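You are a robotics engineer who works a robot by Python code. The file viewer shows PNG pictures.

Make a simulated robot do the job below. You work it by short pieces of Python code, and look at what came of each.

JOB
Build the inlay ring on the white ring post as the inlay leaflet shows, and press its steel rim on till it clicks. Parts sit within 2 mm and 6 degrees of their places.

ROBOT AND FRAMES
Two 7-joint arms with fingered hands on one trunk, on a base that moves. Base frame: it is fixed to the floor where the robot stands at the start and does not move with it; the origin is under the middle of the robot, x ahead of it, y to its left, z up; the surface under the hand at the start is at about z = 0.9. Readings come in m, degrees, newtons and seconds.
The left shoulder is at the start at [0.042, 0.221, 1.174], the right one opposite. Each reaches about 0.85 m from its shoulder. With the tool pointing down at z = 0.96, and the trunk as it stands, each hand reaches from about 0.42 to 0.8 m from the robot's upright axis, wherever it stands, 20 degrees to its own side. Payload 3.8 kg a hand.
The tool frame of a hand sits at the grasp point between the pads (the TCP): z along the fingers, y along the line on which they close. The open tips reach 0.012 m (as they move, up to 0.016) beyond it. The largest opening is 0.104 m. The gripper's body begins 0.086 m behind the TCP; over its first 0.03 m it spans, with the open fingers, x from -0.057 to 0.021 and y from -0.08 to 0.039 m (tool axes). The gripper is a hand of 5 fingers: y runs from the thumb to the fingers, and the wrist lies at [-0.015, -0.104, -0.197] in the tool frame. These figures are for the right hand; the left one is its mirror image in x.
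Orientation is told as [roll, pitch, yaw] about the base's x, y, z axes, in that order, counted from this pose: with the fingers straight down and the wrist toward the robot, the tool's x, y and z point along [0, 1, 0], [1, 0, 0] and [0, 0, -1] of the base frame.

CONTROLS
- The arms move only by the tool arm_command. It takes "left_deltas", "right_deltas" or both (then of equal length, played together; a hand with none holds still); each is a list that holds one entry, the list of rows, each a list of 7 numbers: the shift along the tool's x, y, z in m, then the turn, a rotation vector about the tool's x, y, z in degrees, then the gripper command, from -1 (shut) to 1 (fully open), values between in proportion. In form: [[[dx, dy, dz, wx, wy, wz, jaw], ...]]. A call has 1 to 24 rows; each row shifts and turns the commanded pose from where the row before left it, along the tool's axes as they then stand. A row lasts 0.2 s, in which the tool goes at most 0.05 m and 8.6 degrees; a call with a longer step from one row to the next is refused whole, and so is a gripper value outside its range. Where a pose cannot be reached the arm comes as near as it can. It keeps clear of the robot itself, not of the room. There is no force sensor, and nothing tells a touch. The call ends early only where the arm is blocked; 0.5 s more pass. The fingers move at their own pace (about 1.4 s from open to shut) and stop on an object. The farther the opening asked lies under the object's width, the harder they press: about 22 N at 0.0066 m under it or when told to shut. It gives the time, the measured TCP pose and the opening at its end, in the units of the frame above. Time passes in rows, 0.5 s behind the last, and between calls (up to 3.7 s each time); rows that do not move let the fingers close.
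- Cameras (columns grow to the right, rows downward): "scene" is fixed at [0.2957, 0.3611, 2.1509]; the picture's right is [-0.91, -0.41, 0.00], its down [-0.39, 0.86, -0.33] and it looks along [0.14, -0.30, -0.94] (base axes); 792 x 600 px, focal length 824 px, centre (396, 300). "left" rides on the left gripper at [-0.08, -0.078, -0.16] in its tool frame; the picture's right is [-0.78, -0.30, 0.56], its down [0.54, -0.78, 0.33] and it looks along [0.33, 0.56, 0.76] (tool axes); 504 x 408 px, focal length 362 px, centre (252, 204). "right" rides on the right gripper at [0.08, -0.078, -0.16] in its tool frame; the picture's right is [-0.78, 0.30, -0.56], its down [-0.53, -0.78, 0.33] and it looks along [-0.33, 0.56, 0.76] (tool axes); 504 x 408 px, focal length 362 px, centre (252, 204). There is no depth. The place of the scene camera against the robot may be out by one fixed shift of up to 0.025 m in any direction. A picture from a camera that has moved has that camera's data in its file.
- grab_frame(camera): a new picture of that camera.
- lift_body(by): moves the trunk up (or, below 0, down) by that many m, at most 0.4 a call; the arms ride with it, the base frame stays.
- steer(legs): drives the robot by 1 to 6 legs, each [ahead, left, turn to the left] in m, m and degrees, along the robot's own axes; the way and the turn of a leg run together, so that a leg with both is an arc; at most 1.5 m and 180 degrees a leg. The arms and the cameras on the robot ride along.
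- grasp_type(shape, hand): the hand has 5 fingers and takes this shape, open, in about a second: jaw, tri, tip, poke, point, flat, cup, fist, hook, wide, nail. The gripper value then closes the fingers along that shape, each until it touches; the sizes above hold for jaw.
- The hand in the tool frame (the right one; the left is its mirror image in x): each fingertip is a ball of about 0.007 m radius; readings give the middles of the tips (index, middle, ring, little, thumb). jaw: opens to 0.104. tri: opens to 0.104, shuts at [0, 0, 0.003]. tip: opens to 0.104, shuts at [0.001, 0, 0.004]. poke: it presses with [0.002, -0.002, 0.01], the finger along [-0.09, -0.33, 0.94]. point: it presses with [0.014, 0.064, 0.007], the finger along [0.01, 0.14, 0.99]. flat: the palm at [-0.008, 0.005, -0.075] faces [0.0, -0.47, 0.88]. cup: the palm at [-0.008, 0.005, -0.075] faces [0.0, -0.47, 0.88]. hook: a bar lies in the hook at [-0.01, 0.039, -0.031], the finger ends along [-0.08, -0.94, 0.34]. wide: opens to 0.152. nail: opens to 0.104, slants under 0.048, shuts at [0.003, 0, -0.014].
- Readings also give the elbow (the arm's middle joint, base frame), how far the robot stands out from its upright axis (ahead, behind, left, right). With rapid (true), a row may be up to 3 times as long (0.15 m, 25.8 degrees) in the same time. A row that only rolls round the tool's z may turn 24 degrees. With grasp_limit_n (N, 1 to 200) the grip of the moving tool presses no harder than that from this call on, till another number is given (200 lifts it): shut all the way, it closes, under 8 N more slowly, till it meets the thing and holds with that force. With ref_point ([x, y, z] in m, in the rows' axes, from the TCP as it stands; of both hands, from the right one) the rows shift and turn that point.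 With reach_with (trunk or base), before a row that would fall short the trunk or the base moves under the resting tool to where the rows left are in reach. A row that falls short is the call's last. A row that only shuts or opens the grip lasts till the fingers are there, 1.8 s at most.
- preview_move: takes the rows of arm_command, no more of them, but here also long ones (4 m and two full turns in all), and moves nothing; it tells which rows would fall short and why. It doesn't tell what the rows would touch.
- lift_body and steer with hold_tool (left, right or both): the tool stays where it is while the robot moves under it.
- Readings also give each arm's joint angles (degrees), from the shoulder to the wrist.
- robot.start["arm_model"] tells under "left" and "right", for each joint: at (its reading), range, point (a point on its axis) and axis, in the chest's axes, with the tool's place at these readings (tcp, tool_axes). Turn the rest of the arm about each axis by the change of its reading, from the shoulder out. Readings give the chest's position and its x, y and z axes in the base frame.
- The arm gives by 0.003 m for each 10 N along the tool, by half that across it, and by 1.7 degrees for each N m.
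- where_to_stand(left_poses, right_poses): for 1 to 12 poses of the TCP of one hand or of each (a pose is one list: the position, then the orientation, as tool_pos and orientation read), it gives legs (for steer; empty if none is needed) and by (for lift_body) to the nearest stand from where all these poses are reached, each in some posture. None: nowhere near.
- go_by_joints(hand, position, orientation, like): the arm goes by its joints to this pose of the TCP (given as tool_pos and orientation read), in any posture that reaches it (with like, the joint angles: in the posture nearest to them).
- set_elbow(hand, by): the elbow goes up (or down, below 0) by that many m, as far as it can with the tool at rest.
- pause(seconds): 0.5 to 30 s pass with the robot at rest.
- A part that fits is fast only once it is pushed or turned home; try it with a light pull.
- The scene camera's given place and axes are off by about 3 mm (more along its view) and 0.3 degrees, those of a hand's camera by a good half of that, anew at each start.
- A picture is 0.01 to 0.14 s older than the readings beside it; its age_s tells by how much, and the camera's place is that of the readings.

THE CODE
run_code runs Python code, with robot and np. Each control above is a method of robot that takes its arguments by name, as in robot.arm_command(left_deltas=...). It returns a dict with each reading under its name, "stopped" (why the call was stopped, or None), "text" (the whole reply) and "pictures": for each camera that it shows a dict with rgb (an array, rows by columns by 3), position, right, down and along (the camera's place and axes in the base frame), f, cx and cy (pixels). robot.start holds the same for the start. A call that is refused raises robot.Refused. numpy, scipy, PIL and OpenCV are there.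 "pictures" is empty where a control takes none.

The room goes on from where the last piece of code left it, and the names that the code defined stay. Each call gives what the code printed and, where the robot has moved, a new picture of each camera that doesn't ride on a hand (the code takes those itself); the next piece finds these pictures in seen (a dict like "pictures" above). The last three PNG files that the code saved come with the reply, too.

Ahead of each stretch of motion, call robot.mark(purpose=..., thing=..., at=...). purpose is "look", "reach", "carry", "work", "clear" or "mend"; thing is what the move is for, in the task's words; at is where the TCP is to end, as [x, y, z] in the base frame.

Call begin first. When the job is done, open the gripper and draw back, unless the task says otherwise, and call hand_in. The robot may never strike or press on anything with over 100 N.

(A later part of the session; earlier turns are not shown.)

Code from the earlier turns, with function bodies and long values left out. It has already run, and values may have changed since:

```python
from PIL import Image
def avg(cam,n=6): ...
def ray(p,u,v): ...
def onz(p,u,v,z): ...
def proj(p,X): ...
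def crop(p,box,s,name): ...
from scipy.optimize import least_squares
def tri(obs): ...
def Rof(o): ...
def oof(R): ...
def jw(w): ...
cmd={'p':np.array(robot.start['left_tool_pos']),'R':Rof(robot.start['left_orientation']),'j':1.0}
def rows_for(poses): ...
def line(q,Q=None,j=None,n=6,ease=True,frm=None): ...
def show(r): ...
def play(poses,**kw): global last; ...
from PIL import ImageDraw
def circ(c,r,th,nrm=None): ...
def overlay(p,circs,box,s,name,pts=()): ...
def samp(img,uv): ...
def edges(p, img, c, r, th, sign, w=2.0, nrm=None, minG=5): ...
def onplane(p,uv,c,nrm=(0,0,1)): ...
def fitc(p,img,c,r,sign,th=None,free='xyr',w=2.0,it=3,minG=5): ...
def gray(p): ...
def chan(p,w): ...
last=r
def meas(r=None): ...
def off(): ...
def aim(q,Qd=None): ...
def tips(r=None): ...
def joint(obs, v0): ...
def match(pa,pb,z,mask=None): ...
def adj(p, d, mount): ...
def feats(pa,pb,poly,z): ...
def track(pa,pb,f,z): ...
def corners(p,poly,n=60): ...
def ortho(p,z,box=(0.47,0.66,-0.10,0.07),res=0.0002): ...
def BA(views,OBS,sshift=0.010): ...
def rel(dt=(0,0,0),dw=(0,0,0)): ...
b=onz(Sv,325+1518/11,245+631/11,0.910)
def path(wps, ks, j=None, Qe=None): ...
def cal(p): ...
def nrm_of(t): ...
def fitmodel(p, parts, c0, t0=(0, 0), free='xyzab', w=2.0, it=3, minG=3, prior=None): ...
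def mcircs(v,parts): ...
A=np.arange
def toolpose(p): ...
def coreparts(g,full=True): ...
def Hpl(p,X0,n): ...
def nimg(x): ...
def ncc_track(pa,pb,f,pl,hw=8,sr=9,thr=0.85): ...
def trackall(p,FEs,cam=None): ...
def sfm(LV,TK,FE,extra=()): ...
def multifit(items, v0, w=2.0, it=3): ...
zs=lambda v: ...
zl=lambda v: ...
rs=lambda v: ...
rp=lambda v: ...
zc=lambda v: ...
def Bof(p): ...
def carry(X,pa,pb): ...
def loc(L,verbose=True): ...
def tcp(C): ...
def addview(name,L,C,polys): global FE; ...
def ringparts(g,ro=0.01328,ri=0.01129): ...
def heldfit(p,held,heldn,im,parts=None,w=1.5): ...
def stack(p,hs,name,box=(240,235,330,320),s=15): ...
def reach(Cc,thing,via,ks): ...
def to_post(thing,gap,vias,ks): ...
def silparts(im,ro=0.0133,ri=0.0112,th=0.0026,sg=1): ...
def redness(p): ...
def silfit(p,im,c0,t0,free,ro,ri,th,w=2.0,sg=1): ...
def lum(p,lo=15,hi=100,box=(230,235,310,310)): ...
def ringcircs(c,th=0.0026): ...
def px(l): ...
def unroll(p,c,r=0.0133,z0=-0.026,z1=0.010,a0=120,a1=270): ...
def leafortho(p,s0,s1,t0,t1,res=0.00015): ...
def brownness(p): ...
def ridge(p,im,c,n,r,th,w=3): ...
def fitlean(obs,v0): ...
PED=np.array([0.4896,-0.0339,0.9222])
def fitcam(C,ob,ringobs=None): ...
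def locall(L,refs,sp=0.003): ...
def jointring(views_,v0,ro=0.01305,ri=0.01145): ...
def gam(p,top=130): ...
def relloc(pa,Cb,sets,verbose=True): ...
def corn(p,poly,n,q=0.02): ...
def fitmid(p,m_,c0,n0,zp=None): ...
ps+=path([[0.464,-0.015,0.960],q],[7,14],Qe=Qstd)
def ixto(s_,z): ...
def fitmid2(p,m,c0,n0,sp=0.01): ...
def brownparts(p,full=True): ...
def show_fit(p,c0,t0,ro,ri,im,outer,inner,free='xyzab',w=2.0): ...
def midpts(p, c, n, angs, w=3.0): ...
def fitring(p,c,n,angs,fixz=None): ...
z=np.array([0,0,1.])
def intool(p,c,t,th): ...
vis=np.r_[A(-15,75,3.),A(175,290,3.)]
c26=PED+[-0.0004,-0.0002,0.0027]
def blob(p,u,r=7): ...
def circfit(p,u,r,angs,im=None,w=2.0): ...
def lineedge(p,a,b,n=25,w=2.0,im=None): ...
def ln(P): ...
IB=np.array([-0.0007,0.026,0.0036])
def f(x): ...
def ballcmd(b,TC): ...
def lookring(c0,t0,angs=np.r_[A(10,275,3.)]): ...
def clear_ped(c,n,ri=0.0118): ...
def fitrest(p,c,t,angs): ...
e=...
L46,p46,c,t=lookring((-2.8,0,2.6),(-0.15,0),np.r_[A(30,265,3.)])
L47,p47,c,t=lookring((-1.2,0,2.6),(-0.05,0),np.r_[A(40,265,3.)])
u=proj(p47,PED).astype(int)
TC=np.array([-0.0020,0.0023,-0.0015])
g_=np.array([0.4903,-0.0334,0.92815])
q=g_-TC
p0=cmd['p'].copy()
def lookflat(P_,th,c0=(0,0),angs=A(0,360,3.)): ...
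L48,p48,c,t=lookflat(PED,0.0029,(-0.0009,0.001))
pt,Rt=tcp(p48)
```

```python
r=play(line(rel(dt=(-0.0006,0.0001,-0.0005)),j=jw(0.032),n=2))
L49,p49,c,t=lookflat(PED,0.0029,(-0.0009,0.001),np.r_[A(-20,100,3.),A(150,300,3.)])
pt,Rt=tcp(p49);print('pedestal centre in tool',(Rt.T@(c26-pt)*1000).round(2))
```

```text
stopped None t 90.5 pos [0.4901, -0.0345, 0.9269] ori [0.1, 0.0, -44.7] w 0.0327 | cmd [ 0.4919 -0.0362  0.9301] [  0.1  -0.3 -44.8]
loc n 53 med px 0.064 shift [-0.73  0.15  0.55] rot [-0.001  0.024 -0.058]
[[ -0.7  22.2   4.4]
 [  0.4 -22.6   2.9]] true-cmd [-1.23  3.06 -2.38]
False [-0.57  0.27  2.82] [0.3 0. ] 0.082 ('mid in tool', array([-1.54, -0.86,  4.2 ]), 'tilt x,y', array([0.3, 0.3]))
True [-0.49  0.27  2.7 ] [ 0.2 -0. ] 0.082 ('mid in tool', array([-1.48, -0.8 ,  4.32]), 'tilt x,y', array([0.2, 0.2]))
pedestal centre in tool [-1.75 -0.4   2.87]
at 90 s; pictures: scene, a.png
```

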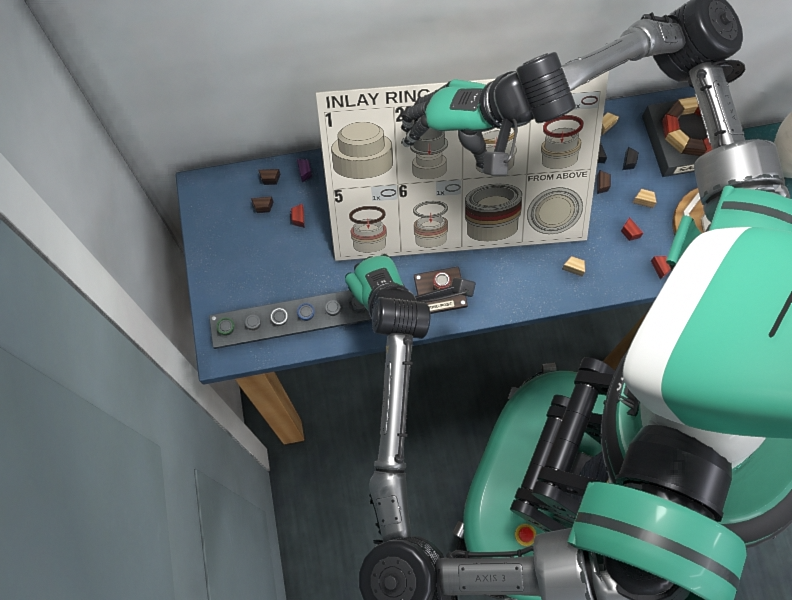

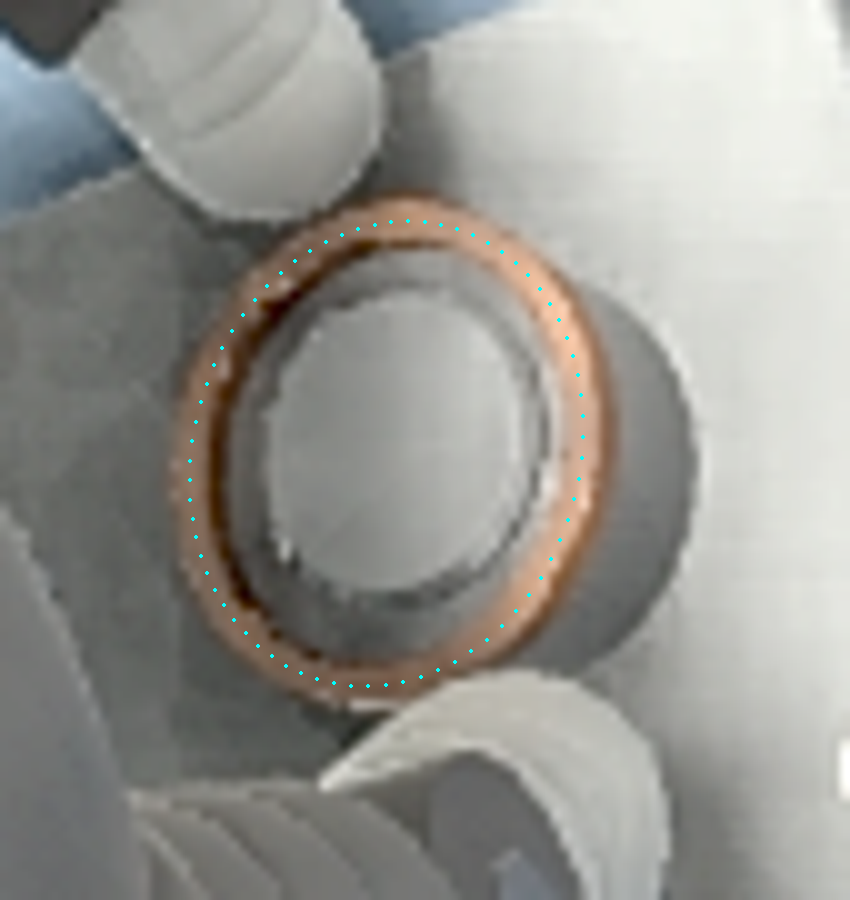

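```python
q=rel(dt=(-0.0005,0,-0.0003));R=cmd['R'];j=cmd['j']
r=play([(q,R,j),(q,R,j),(q,R,-1.0)],grasp_limit_n=5)
L50,p50,c,t=lookflat(PED,0.0029,(-0.0005,0.0003),vis)
pt,Rt=tcp(p50);print('pedestal centre in tool',(Rt.T@(c26-pt)*1000).round(2))
```

```text
stopped None t 92.2 pos [0.4907, -0.0355, 0.928] ori [0.1, 0.0, -44.6] w 0.0225 | cmd [ 0.4916 -0.0365  0.9304] [  0.1  -0.3 -44.8]
loc n 54 med px 0.067 shift [-0.59 -0.86 -1.93] rot [-0.108  0.021 -0.048]
[[ -1.5  17.2   4.2]
 [ -0.5 -20.    2.9]] true-cmd [-1.28  2.2  -1.54]
False [0.58 0.63 2.81] [-1.   0.3] 0.151 ('mid in tool', array([ 0.67, -0.83,  5.34]), 'tilt x,y', array([-0.5, -0.9]))
True [0.66 0.62 2.7 ] [-1.1  0.2] 0.151 ('mid in tool', array([ 0.73, -0.77,  5.45]), 'tilt x,y', array([-0.5, -0.9]))
pedestal centre in tool [-0.62 -0.97  4.  ]
at 92 s; pictures: scene, a.png
```

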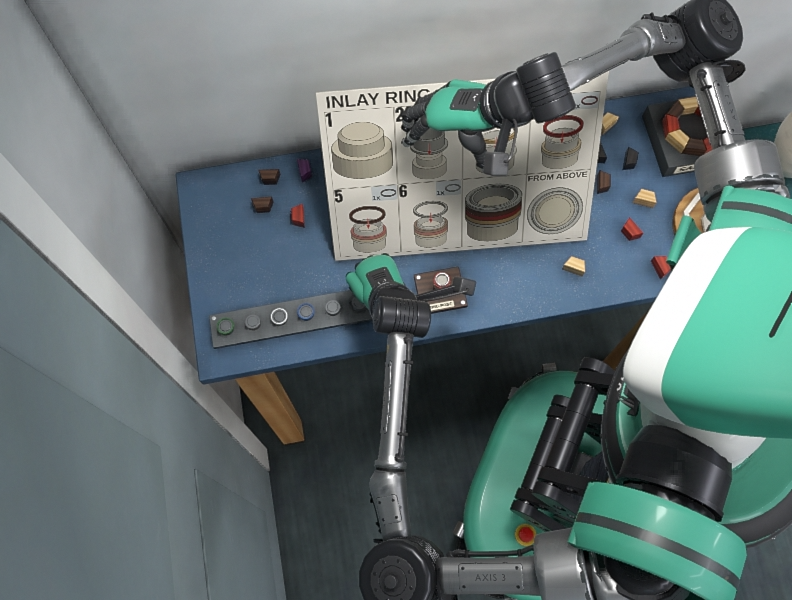

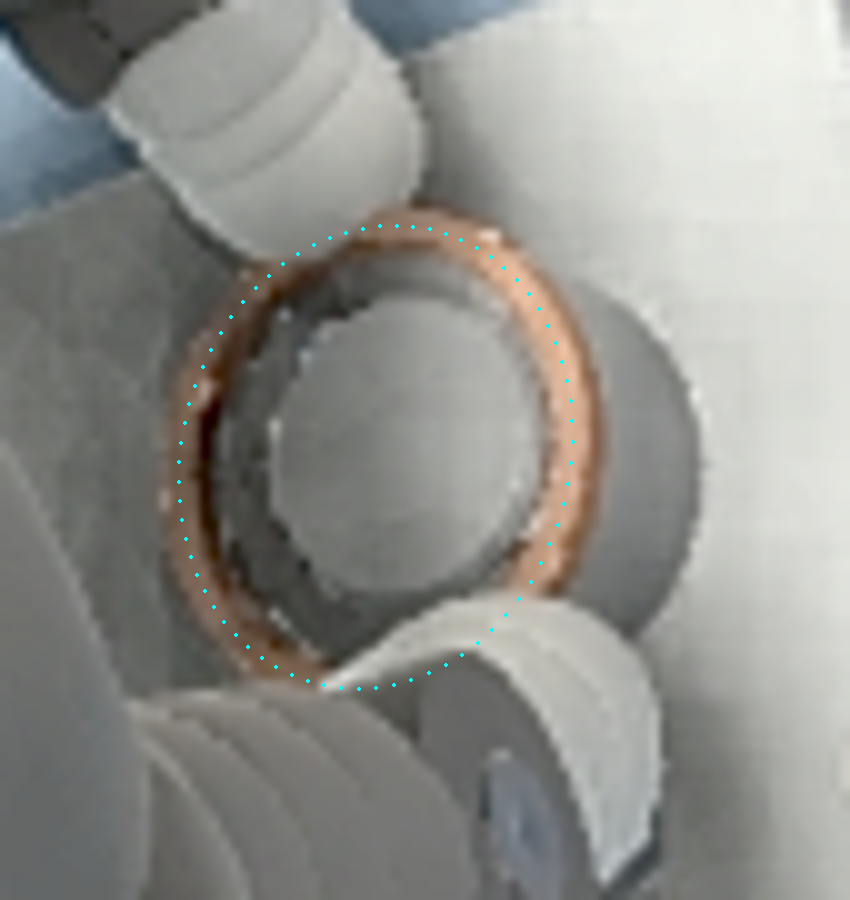

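```python
ims=[]
for nm in ['p13','p21','p27','p49','p50','p14']:
    p=globals()[nm]
    crop(gam(p),(230,230,305,310),7,'t.png');im=Image.open('t.png');d=ImageDraw.Draw(im)
    for k in range(0,560,70): d.line([k,0,k,560],fill='yellow');d.line([0,k,560,k],fill='yellow')
    ims.append(np.array(im))
Image.fromarray(np.vstack([np.hstack(ims[:3]),np.hstack(ims[3:])])).save('a.png')
for nm in ['p13','p21','p27','p49','p50']:
    p=globals()[nm];pt,Rt=tcp(p);print(nm,pt.round(5))
```

```text
p13 [0.66563 0.08968 0.92807]
p21 [ 0.52505 -0.00894  0.9277 ]
p27 [ 0.48966 -0.0331   0.92707]
p49 [ 0.49071 -0.03314  0.92777]
p50 [ 0.49032 -0.03435  0.9289 ]
at 92 s; pictures: t.png, a.png
```

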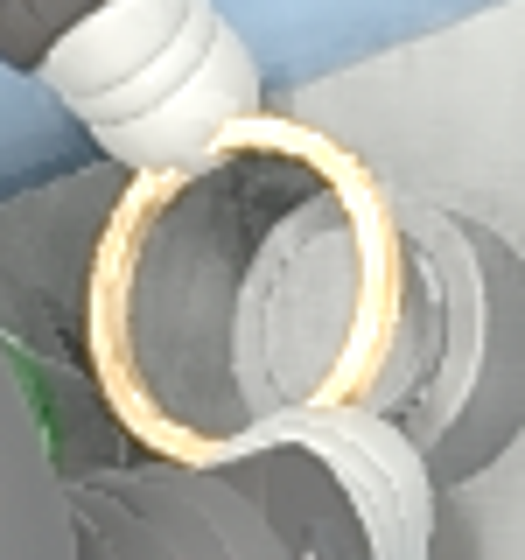

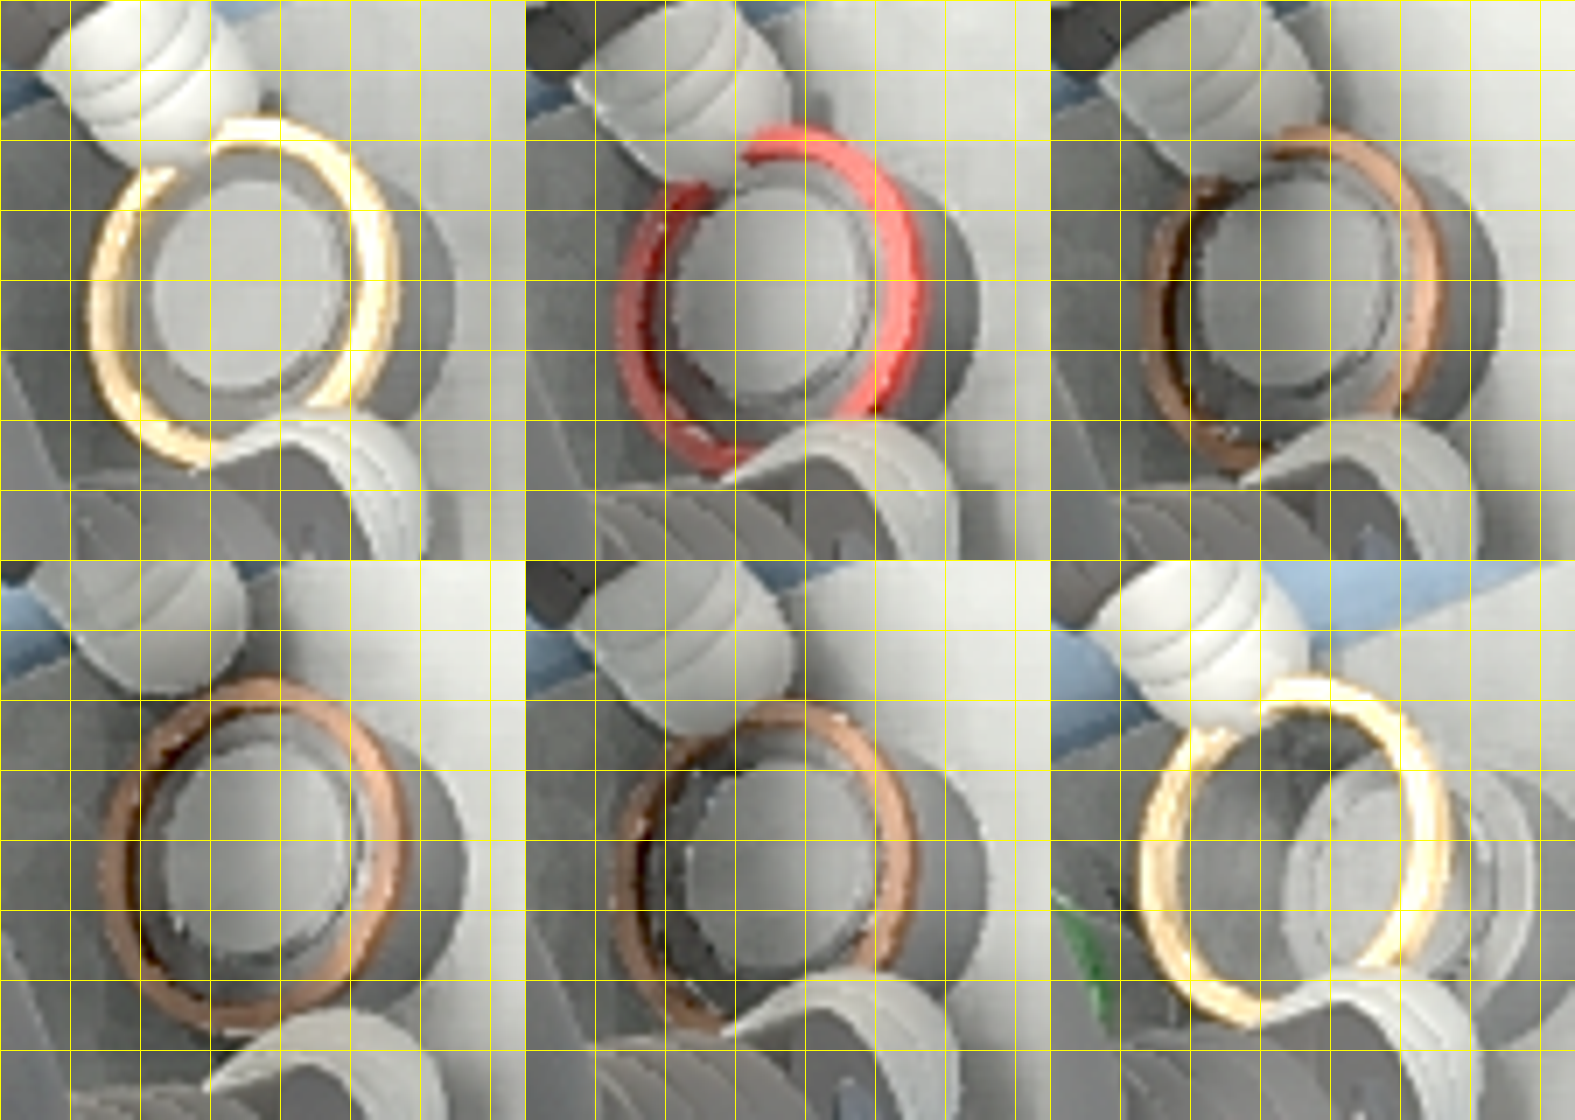

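```python
robot.mark(purpose="carry",thing="brown ring",at=[0.4155,-0.0863,0.960])
r=play(line(rel(dw=(0,0,0.003)),n=3))
def heldlook(held0,th,angs=vis,n=10):
    L=avg('left',n);p=loc(L);pt,Rt=tcp(p);t,_=tips();print(t*1000,'true-cmd',((pt-cmd['p'])*1000).round(2),'tcp',pt.round(5))
    c0=pt+Rt@held0
    for fz in [None,c0[2]]:
        c,t,e=fitring(p,c0,z,angs,fz)
        print(fz is not None,c.round(5),np.degrees(t).round(1),round(e,3),intool(p,c,t,th))
    return L,p,c,t
hb=np.array([0.0007,-0.0008,0.0040])
L51,p51,c,t=heldlook(hb,0.0029)
def grid(ps,name='a.png'):
    ims=[]
    for p in ps:
        im=Image.fromarray(gam(p)['rgb']).crop((230,230,305,310)).resize((525,560),Image.BICUBIC);d=ImageDraw.Draw(im)
        for k in range(0,560,70): d.line([k,0,k,560],fill='yellow');d.line([0,k,560,k],fill='yellow')
        ims.append(np.array(im))
    Image.fromarray(np.hstack(ims)).save(name)
grid([p50,p51])
```

```text
stopped None t 93.3 pos [0.4917, -0.0361, 0.9309] ori [0.1, 0.0, -44.7] w 0.0204 | cmd [ 0.4916 -0.0365  0.9334] [  0.1  -0.3 -44.8]
loc n 54 med px 0.068 shift [ 1.42 -0.2   0.26] rot [-0.144  0.01  -0.021]
[[ -0.5  10.8   2.3]
 [ -0.4 -12.2   1.3]] true-cmd [-0.91  2.1  -2.17] tcp [ 0.49068 -0.03445  0.93128]
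False [ 0.49067 -0.03362  0.92793] [-3.2  2.4] 0.551 ('mid in tool', array([ 0.59, -0.5 ,  4.8 ]), 'tilt x,y', array([-0.4, -4. ]))
True [ 0.49111 -0.03361  0.92728] [-3.6  2. ] 0.548 ('mid in tool', array([ 0.92, -0.19,  5.45]), 'tilt x,y', array([-1. , -3.9]))
at 93 s; pictures: scene, a.png
```

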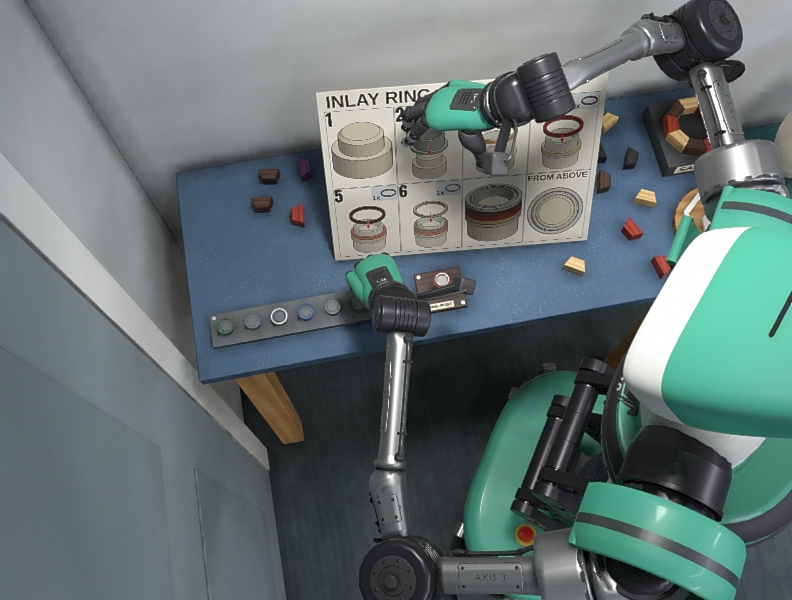

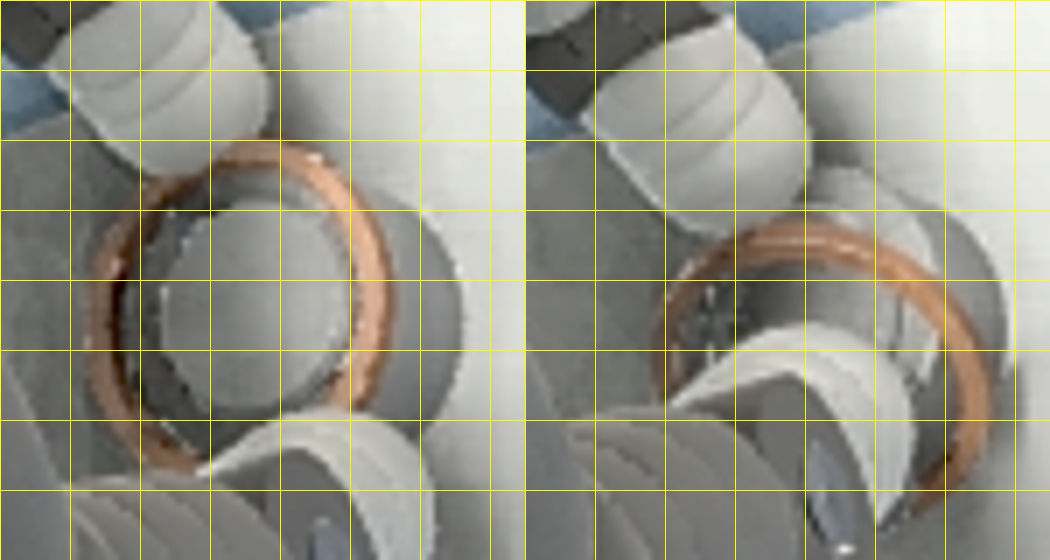

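```python
L52=avg('left',12);p52=loc(L52)
r=robot.grab_frame(camera='left');print({k:r[k] for k in r if k not in('pictures','text')})
u=proj(p52,PED).astype(int);crop(gam(p52),(u[0]-50,u[1]-50,u[0]+60,u[1]+65),9,'a.png')
print(tcp(p52)[0])
```

```text
loc n 54 med px 0.064 shift [ 1.42 -0.19  0.27] rot [-0.139  0.013 -0.02 ]
{'stopped': None, 'taken': ''}
[ 0.49068003 -0.03445228  0.93129186]
at 93 s; pictures: a.png
```

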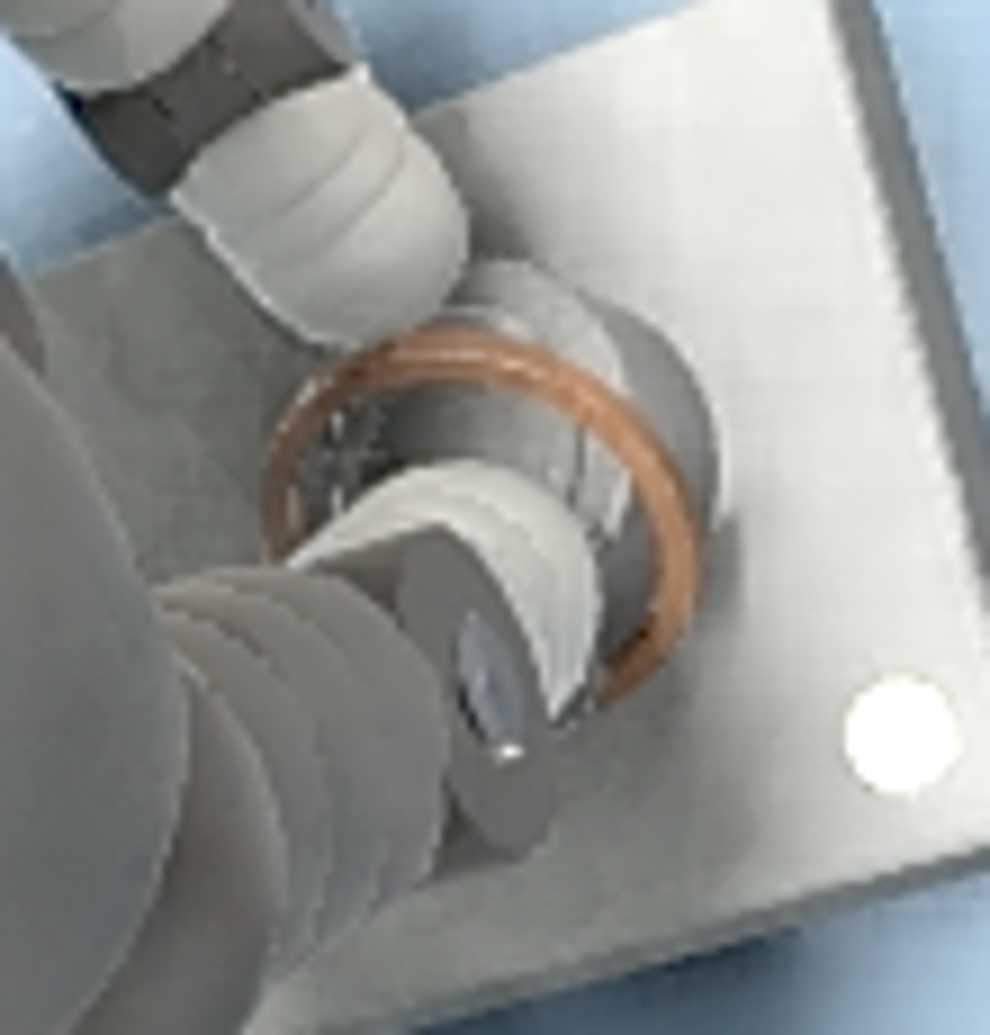

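```python
c,t,e=fitring(p52,PED+[-0.007,0.007,0.0],nrm_of((-0.5,0.5)),np.r_[A(180,400,3.)])
print(((c-PED)*1000).round(2),nrm_of(t).round(3),e)
pt,Rt=tcp(p52);TC=np.array([-0.0020,0.0024,-0.0013])
b=(-7.8,7.6,20)
robot.mark(purpose="mend",thing="brown ring",at=(ballcmd(b,TC)+TC).round(4).tolist())
q=ballcmd(b,TC);p0=cmd['p'].copy();R=cmd['R']
ps=path([p0+[0,0,0.003],p0+[-0.002,0.002,0.014],q],[2,4,8],j=[jw(0.030),jw(0.037),jw(0.037)])
ps[0]=(ps[0][0],R,jw(0.026))
r=play(ps)
L53,p53,c,t=lookring((-8,8,-1),(-0.55,0.55),np.r_[A(-10,270,3.)])
u=proj(p53,PED).astype(int);overlay(gam(p53),[(c,0.01227,nrm_of(t)),(PED,0.01195)],(u[0]-45,u[1]-45,u[0]+65,u[1]+65),9,'a.png')
```

```text
code85:7: RuntimeWarning: invalid value encountered in divide
  k=(g*s).sum(1)/g.sum(1);return a+k[:,None]*nn
Traceback (most recent call last):
  File "code109", line 1, in <module>
    c,t,e=fitring(p52,PED+[-0.007,0.007,0.0],nrm_of((-0.5,0.5)),np.r_[A(180,400,3.)])
          ~~~~~~~^^^^^^^^^^^^^^^^^^^^^^^^^^^^^^^^^^^^^^^^^^^^^^^^^^^^^^^^^^^^^^^^^^^^
  File "code85", line 15, in fitring
    s=least_squares(f,[*c,*t],x_scale=[1e-3]*3+[.05]*2,loss='soft_l1',f_scale=0.1);c,t=s.x[:3],s.x[3:]
ValueError: Residuals are not finite in the initial point.
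at 93 s; pictures: none, as the robot has not moved
```

```python
def midpts(p,c,n,angs,w=3.0):
    im=chan(p,(1,0,-1.0))+0.25*gray(p)
    th=np.radians(angs);a=proj(p,circ(c,0.01227,th,n));t=proj(p,circ(c,0.01227,th+1e-3,n))-a;t/=np.linalg.norm(t,axis=1)[:,None]
    nn=np.stack([t[:,1],-t[:,0]],1);s=np.arange(-w,w+1e-6,0.05)
    im=chan(p,(1,0,-0.6));rb=chan(p,(1,0,-1.0))
    g=samp(im,a[:,None]+s[None,:,None]*nn[:,None]);g=g-g.max(1,keepdims=True)*0.75;g=g.clip(0)
    k=(g*s).sum(1)/(g.sum(1)+1e-9);m=a+k[:,None]*nn
    return m[(g.sum(1)>0)&(samp(rb,m)>10)]
u=proj(p52,PED).astype(int);box=(u[0]-50,u[1]-50,u[0]+60,u[1]+65)
m=np.array([(275,540),(278,480),(310,410),(375,365),(450,350),(540,375),(620,435),(668,510),(680,580),(660,645),(620,690)])/9+box[:2]
for n0 in [(-0.45,0.45,0.77)]:
    c,n,cost=fitmid2(p52,m,PED+[-0.007,0.007,0],np.array(n0));print(((c-PED)*1000).round(1),n.round(3),cost)
overlay(gam(p52),[(c,0.01227,n),(PED,0.01195)],box,9,'a.png')
pt,Rt=tcp(p52);t,_=tips();print(((pt+t@Rt.T-PED)*1000).round(1));print(last['text'][:1500])
```

```text
[-4.4  4.3  2.1] [-0.384  0.521  0.762] 1.6930109381444736
[[ 8.4 -8.5  6.8]
 [-7.9  7.8  7.8]]
time_s: 93.3
left_tool_pos: [0.4917, -0.0361, 0.9309]
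left_orientation: [0.1, 0.0, -44.7]
left_width: 0.0204
left_shape: tip
left_fingertips: [[-0.0005, 0.0108, 0.0023], [0.0078, -0.003, -0.0569], [0.0253, -0.0054, -0.064], [0.0367, -0.0054, -0.0695], [-0.0004, -0.0122, 0.0013]]
left_joint angles: [73.9, 30.5, -72.6, 105.5, 55.9, -66.8, 27.7]
left_elbow: [0.2952, 0.3444, 1.0807]
right_tool_pos: [0.4609, -0.1854, 1.1595]
right_orientation: [0.0, 0.0, -0.1]
right_width: 0.1037
right_shape: jaw
right_fingertips: [[0.0058, 0.0582, 0.0034], [-0.0115, 0.0588, 0.0042], [-0.0283, 0.0585, -0.0008], [-0.0433, 0.0573, -0.0179], [0.0004, -0.0592, 0.0019]]
right_joint angles: [107.6, 59.7, -68.6, 119.6, -101.8, 95.1, -123.1]
right_elbow: [0.2052, -0.4585, 1.2186]
left joints allow a turn about the tool's z of: [140.0, -160.0]
trunk travel left (down, up): [-0.25, 0.206]
robot x, y, heading: [0.0008, 0.0025, 0.1]
stands out: [0.551, 0.383, 0.413, 0.532]
chest position: [0.0038, -0.0012, 1.1785]
chest axes: [[0.9936, 0.0, -0.1133], [0.0, 1.0, 0.0], [0.1133, 0.0, 0.9936]]
at 93 s; pictures: a.png
```

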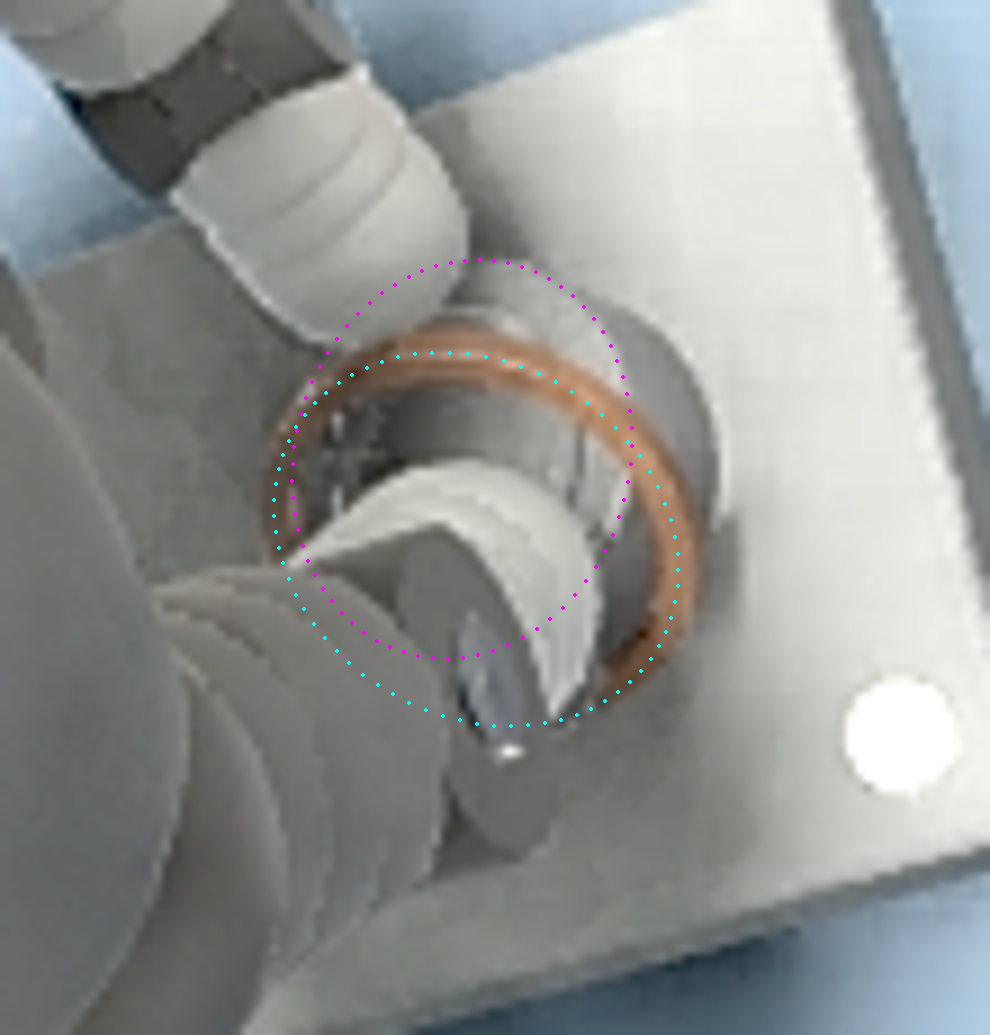

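```python
TC=np.array([-0.0020,0.0024,-0.0013])
b=(-7.0,6.8,21)
robot.mark(purpose="mend",thing="brown ring",at=(ballcmd(b,TC)+TC).round(4).tolist())
q=ballcmd(b,TC);p0=cmd['p'].copy();R=cmd['R']
ps=path([p0+[0,0,0.003],p0+[-0.001,0.001,0.016],q],[2,4,8],j=[jw(0.034),jw(0.037),jw(0.037)])
ps[0]=(ps[0][0],R,jw(0.030))
r=play(ps)
L53=avg('left',10);p53=loc(L53);pt,Rt=tcp(p53);print(tips()[0]*1000)
print('index ball - PED',((pt+Rt@IB-PED)*1000).round(2),'true-cmd',((pt-cmd['p'])*1000).round(2))
u=proj(p53,PED).astype(int);box=(u[0]-45,u[1]-45,u[0]+65,u[1]+65);overlay(gam(p53),[(PED,0.01195)],box,9,'a.png')
```

```text
stopped None t 95.9 pos [0.4665, -0.0092, 0.9455] ori [0.1, -0.1, -44.6] w 0.035 | cmd [ 0.4666 -0.0107  0.9481] [  0.1  -0.3 -44.8]
loc n 56 med px 0.064 shift [ 1.07 -0.5   0.96] rot [ 0.015 -0.02   0.067]
[[  0.   25.8   4.5]
 [  0.5 -26.5   3.1]]
index ball - PED [-5.74  7.06 20.33] true-cmd [-0.75  2.65 -1.99]
at 96 s; pictures: scene, a.png
```

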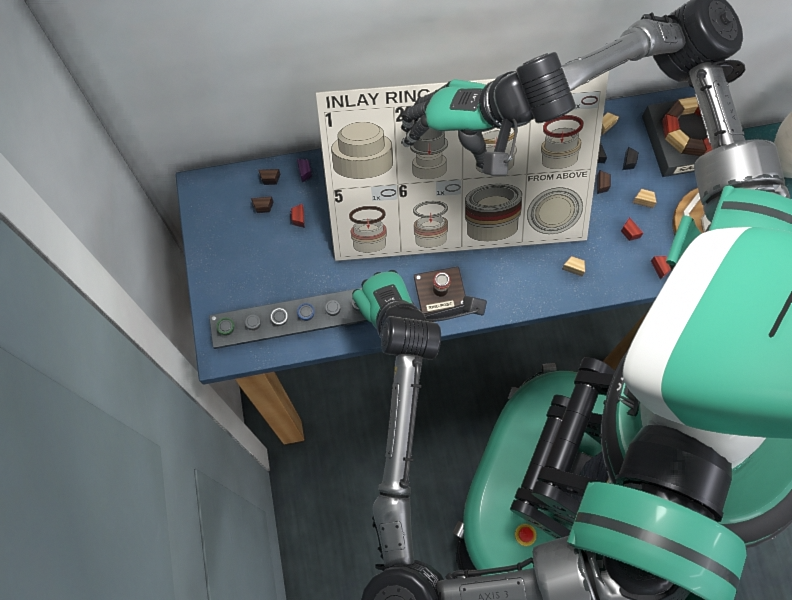

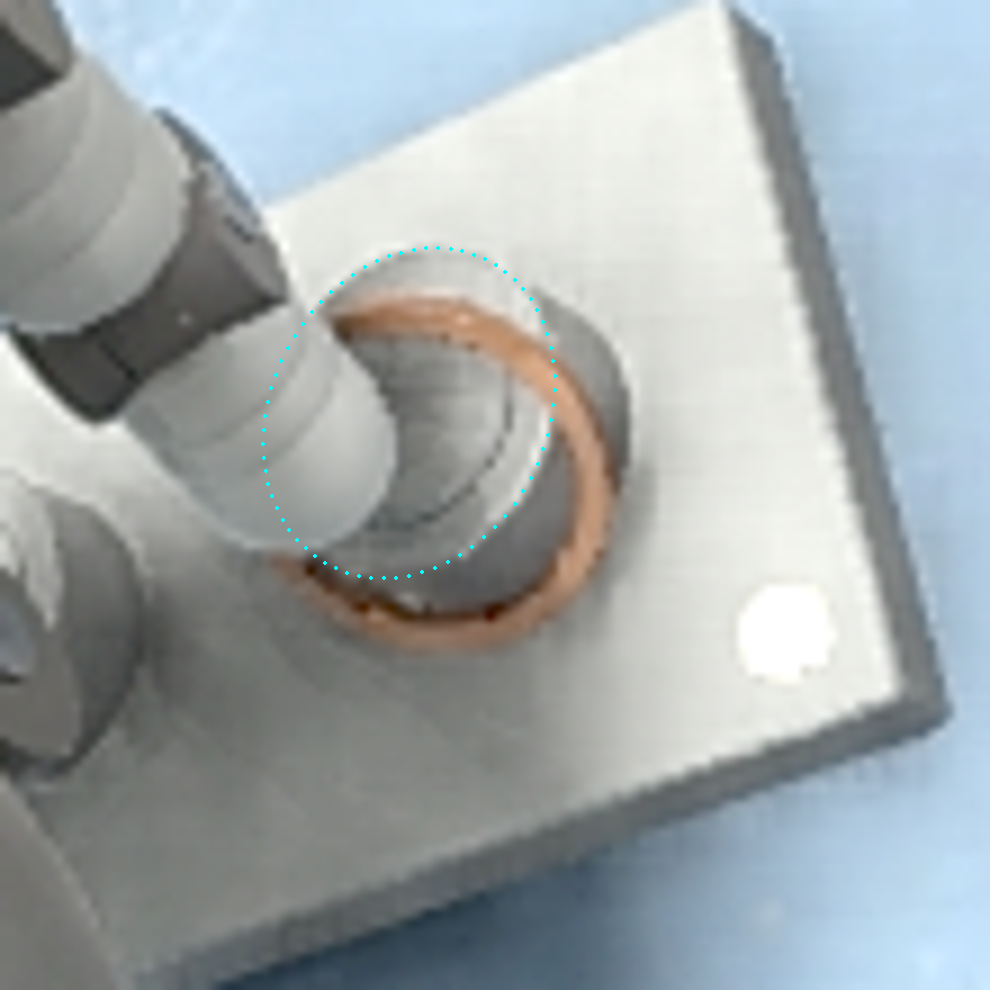

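```python
m3=np.array([(345,322),(400,313),(460,320),(515,348),(560,395),(590,450),(597,505),(580,565),(535,615),(470,637),(400,630),(340,607),(290,572)])/9+box[:2]
c,n,cost=fitmid2(p53,m3,PED+[-0.0045,0.0045,0.002],np.array([-0.38,0.52,0.76]));print(((c-PED)*1000).round(1),n.round(3),cost)
angs=np.r_[A(55,300,3.)]
c,t,e=fitring(p53,c,n,angs);n=nrm_of(t);print(((c-PED)*1000).round(1),n.round(3),e)
c2,t2,e=fitrest(p53,c,t,angs);n2=nrm_of(t2);print('rest',((c2-PED)*1000).round(1),n2.round(3),e)
for cc,nn in((c,n),(c2,n2)):
    bot=circ(cc-nn*0.0029,0.0133,np.radians(A(0,360,2.)),nn);top=circ(cc,0.0113,np.radians(A(0,360,2.)),nn)
    print('lowest',((bot[bot[:,2].argmin()]-PED)*1000).round(1),'highest inner',((top[top[:,2].argmax()]-PED)*1000).round(1),'tilt',np.degrees(np.arccos(nn[2])).round(1),'az',np.degrees(np.arctan2(nn[1],nn[0])).round())
overlay(gam(p53),[(c,0.01227,n),(c2,0.01227,n2)],box,9,'a.png')
overlay(gam(p52),[(c,0.01227,n),(c2,0.01227,n2)],(215,225,325,340),8,'b.png')
```

```text
[-5.7  4.7  3.7] [-0.413  0.579  0.703] 2.6963559282365885
[-8.6  5.   8.6] [-0.372  0.595  0.712] 0.12720341228868512
rest [-6.5  4.7  5.4] [-0.372  0.572  0.731] 0.12615502914140964
lowest [-12.7  11.2  -2.8] highest inner [-4.2 -1.7 16.5] tilt 44.6 az 122.0
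lowest [-10.8  11.1  -5.7] highest inner [-2.  -2.2 13.1] tilt 43.0 az 123.0
at 96 s; pictures: a.png, b.png
```

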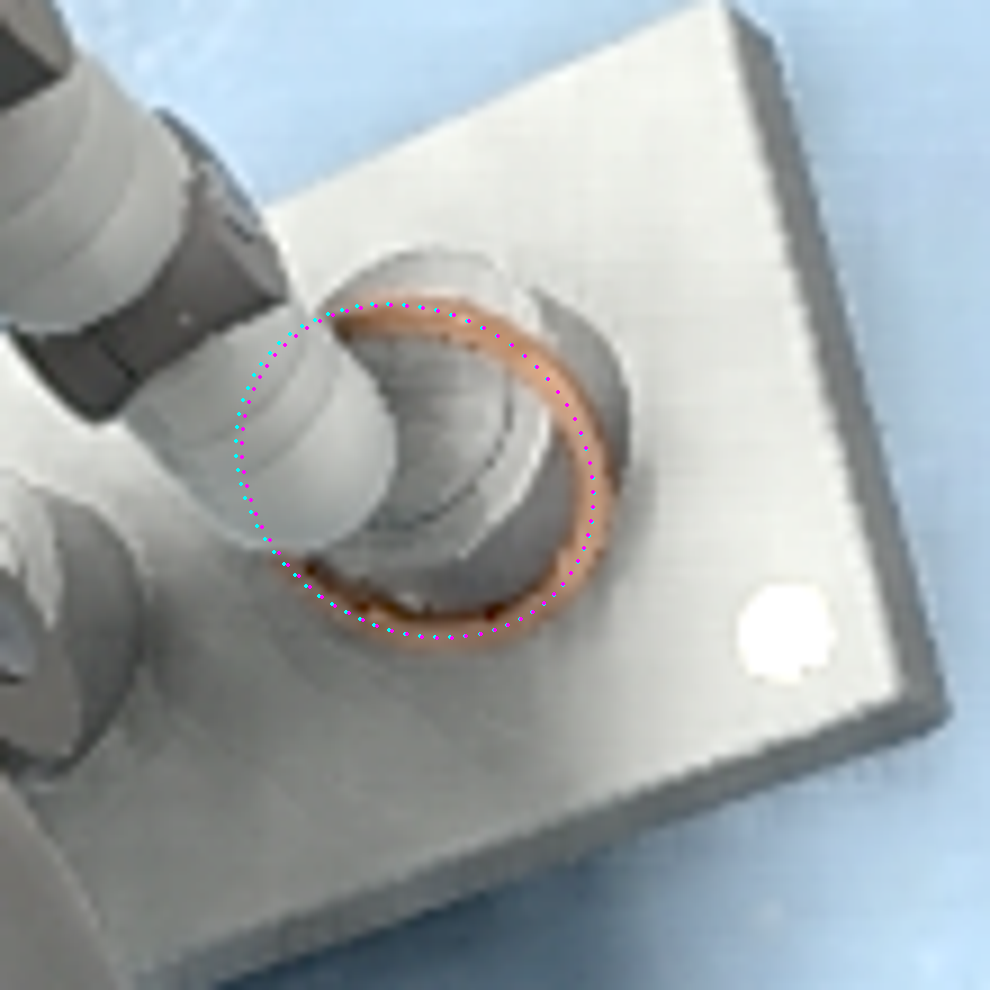

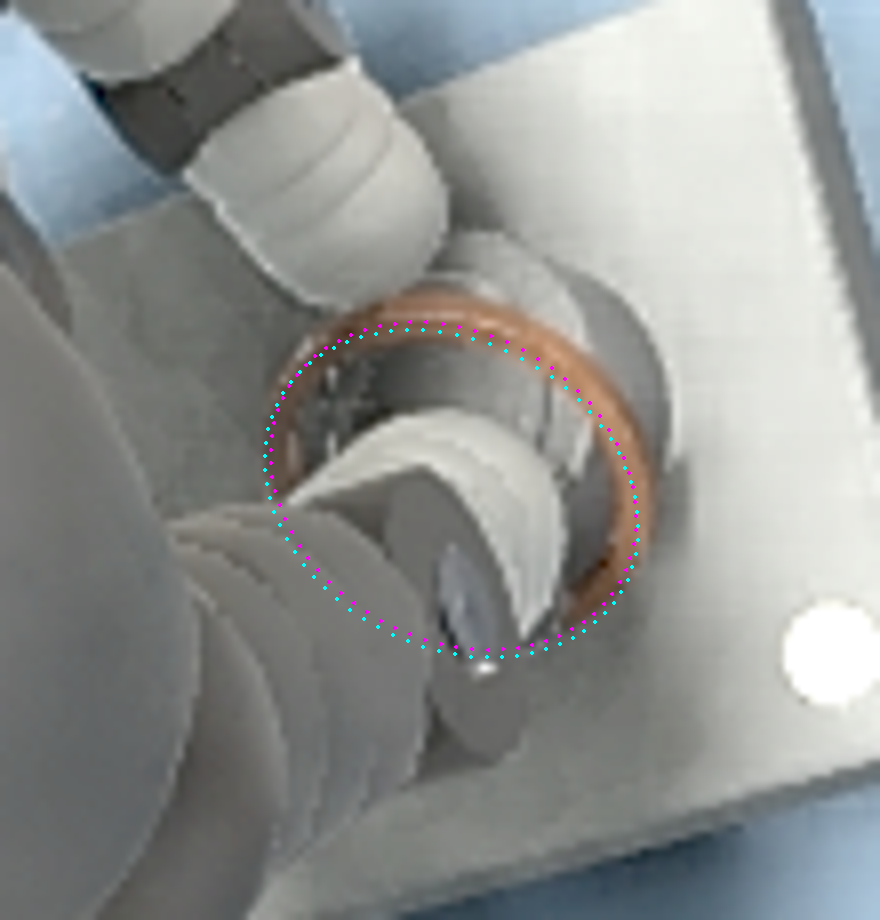

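```python
def fitviews(obs,c,n,rest=0):
    def f(x):
        nn=nrm_of(x[3:]);r=np.concatenate([(np.linalg.norm(onplane(p,m,x[:3],nn)-x[:3],axis=1)-0.01227)*1000 for p,m in obs])
        return np.r_[r,rest*clear_ped(x[:3],nn)*1e4]
    s=least_squares(f,[*c,*(n[:2]/n[2])],x_scale=[1e-3]*3+[.05]*2);cc,nn=s.x[:3],nrm_of(s.x[3:])
    bot=circ(cc-nn*0.0029,0.0133,np.radians(A(0,360,2.)),nn);top=circ(cc,0.0113,np.radians(A(0,360,2.)),nn)
    print(((cc-PED)*1000).round(1),'rms',np.sqrt(np.mean(s.fun**2)).round(3),'clear',round(clear_ped(cc,nn)*1000,2),'lowest',((bot[bot[:,2].argmin()]-PED)*1000).round(1),'highest inner',((top[top[:,2].argmax()]-PED)*1000).round(1),'tilt',np.degrees(np.arccos(nn[2])).round(1),'az',np.degrees(np.arctan2(nn[1],nn[0])).round())
    return cc,nn
c0=PED+[-0.005,0.0048,0.001];n0=np.array([-0.4,0.52,0.76])
fitviews([(p52,m),(p53,m3)],c0,n0);fitviews([(p52,m),(p53,m3)],c0,n0,1)
fitviews([(p52,m)],c0,n0,1);cl,nl=fitviews([(p53,m3)],c0,n0,1)
overlay(gam(p53),[(cl,0.01227,nl)],box,9,'a.png',pts=m3)
S=avg('scene',8);u=proj(S,PED).astype(int);crop(S,(u[0]-30,u[1]-30,u[0]+30,u[1]+30),10,'b.png')
```

```text
[-3.8  4.3  1. ] rms 0.171 clear -0.28 lowest [ -8.7  10.5 -10.1] highest inner [ 1.3 -2.3  8.6] tilt 42.2 az 127.0
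[-3.4  4.5  0.7] rms 0.283 clear -0.07 lowest [ -8.2  10.7 -10.3] highest inner [ 1.7 -2.2  8.3] tilt 42.1 az 127.0
[-4.   4.5  1.5] rms 0.104 clear -0.01 lowest [-9.2 11.1 -9.2] highest inner [ 1.5 -2.3  8.7] tilt 39.6 az 128.0
[-3.4  4.4  0.7] rms 0.292 clear -0.07 lowest [ -8.2  10.3 -10.6] highest inner [ 1.7 -1.9  8.5] tilt 43.8 az 128.0
at 96 s; pictures: a.png, b.png
```

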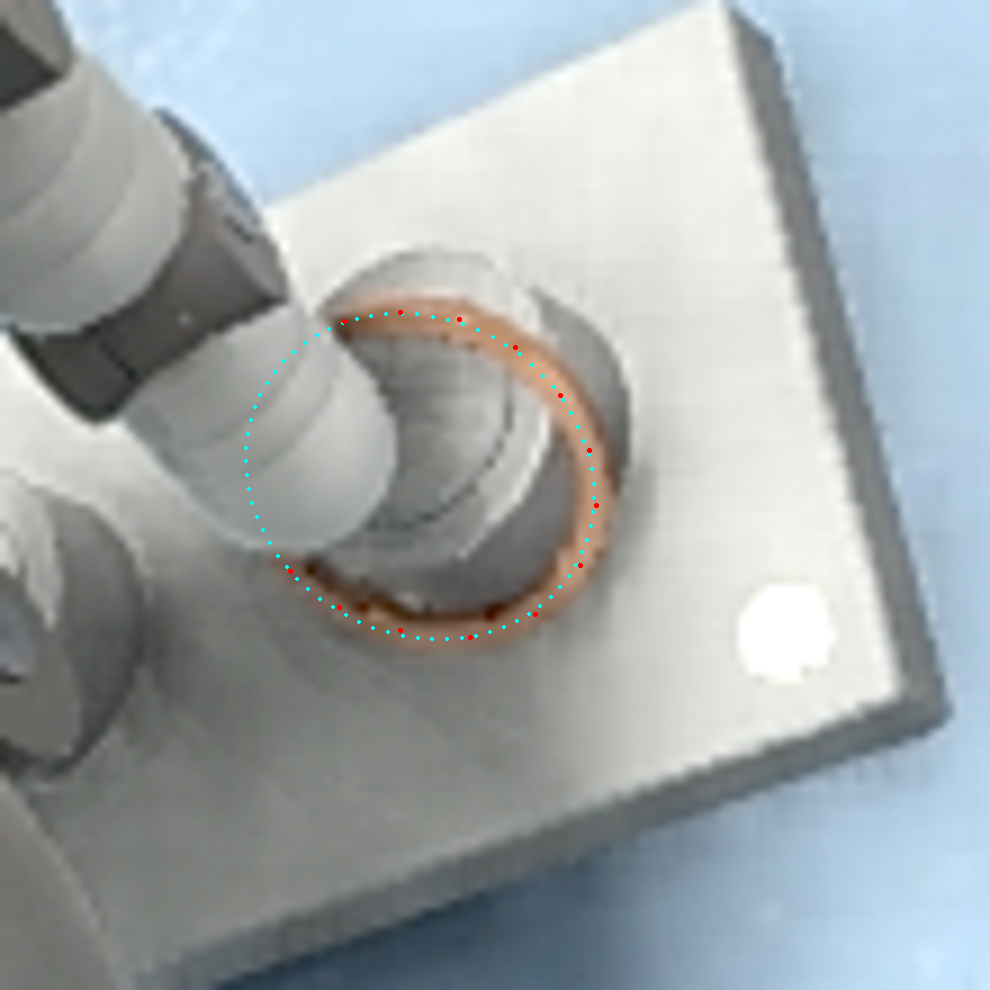

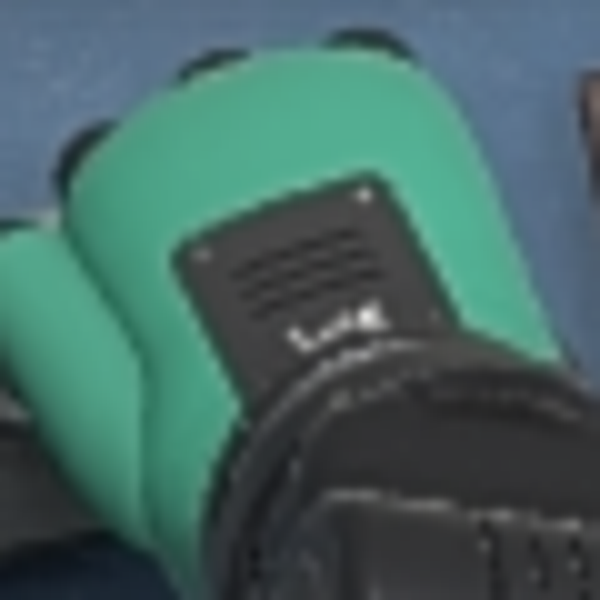

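```python
uu=np.array([0.6,-0.8]);TC=np.array([-0.0011,0.0025,-0.0018])
def uz(s,h,l=0): return (s*uu[0]-l*uu[1],s*uu[1]+l*uu[0],h)
robot.mark(purpose="mend",thing="brown ring",at=(ballcmd(uz(2.0,10.2),TC)+TC).round(4).tolist())
r=play(path([ballcmd(uz(-2.8,15.0),TC),ballcmd(uz(-0.3,12.7),TC),ballcmd(uz(2.0,10.2),TC)],[2,5,8]))
L54,p54,c,t=lookring((-2.8,3.6,2.5),(-0.15,0.2),np.r_[A(20,250,3.)])
u=proj(p54,PED).astype(int);crop(gam(p54),(u[0]-40,u[1]-40,u[0]+45,u[1]+45),11,'b.png')
```

```text
stopped None t 98.0 pos [0.4729, -0.019, 0.9354] ori [0.1, -0.1, -44.6] w 0.0352 | cmd [ 0.4739 -0.0192  0.9378] [  0.1  -0.3 -44.8]
loc n 54 med px 0.067 shift [ 0.27 -0.38  0.1 ] rot [-0.008  0.056 -0.039]
[[  0.2  24.9   3.8]
 [  0.5 -26.5   3.1]]
index ball - PED [ 0.84 -1.97  9.97] true-cmd [-1.46  2.14 -2.06]
ring top centre [-3.1   3.53  1.51] [-0.113  0.16   0.981] 11.3 0.139
at 98 s; pictures: scene, a.png, b.png
```

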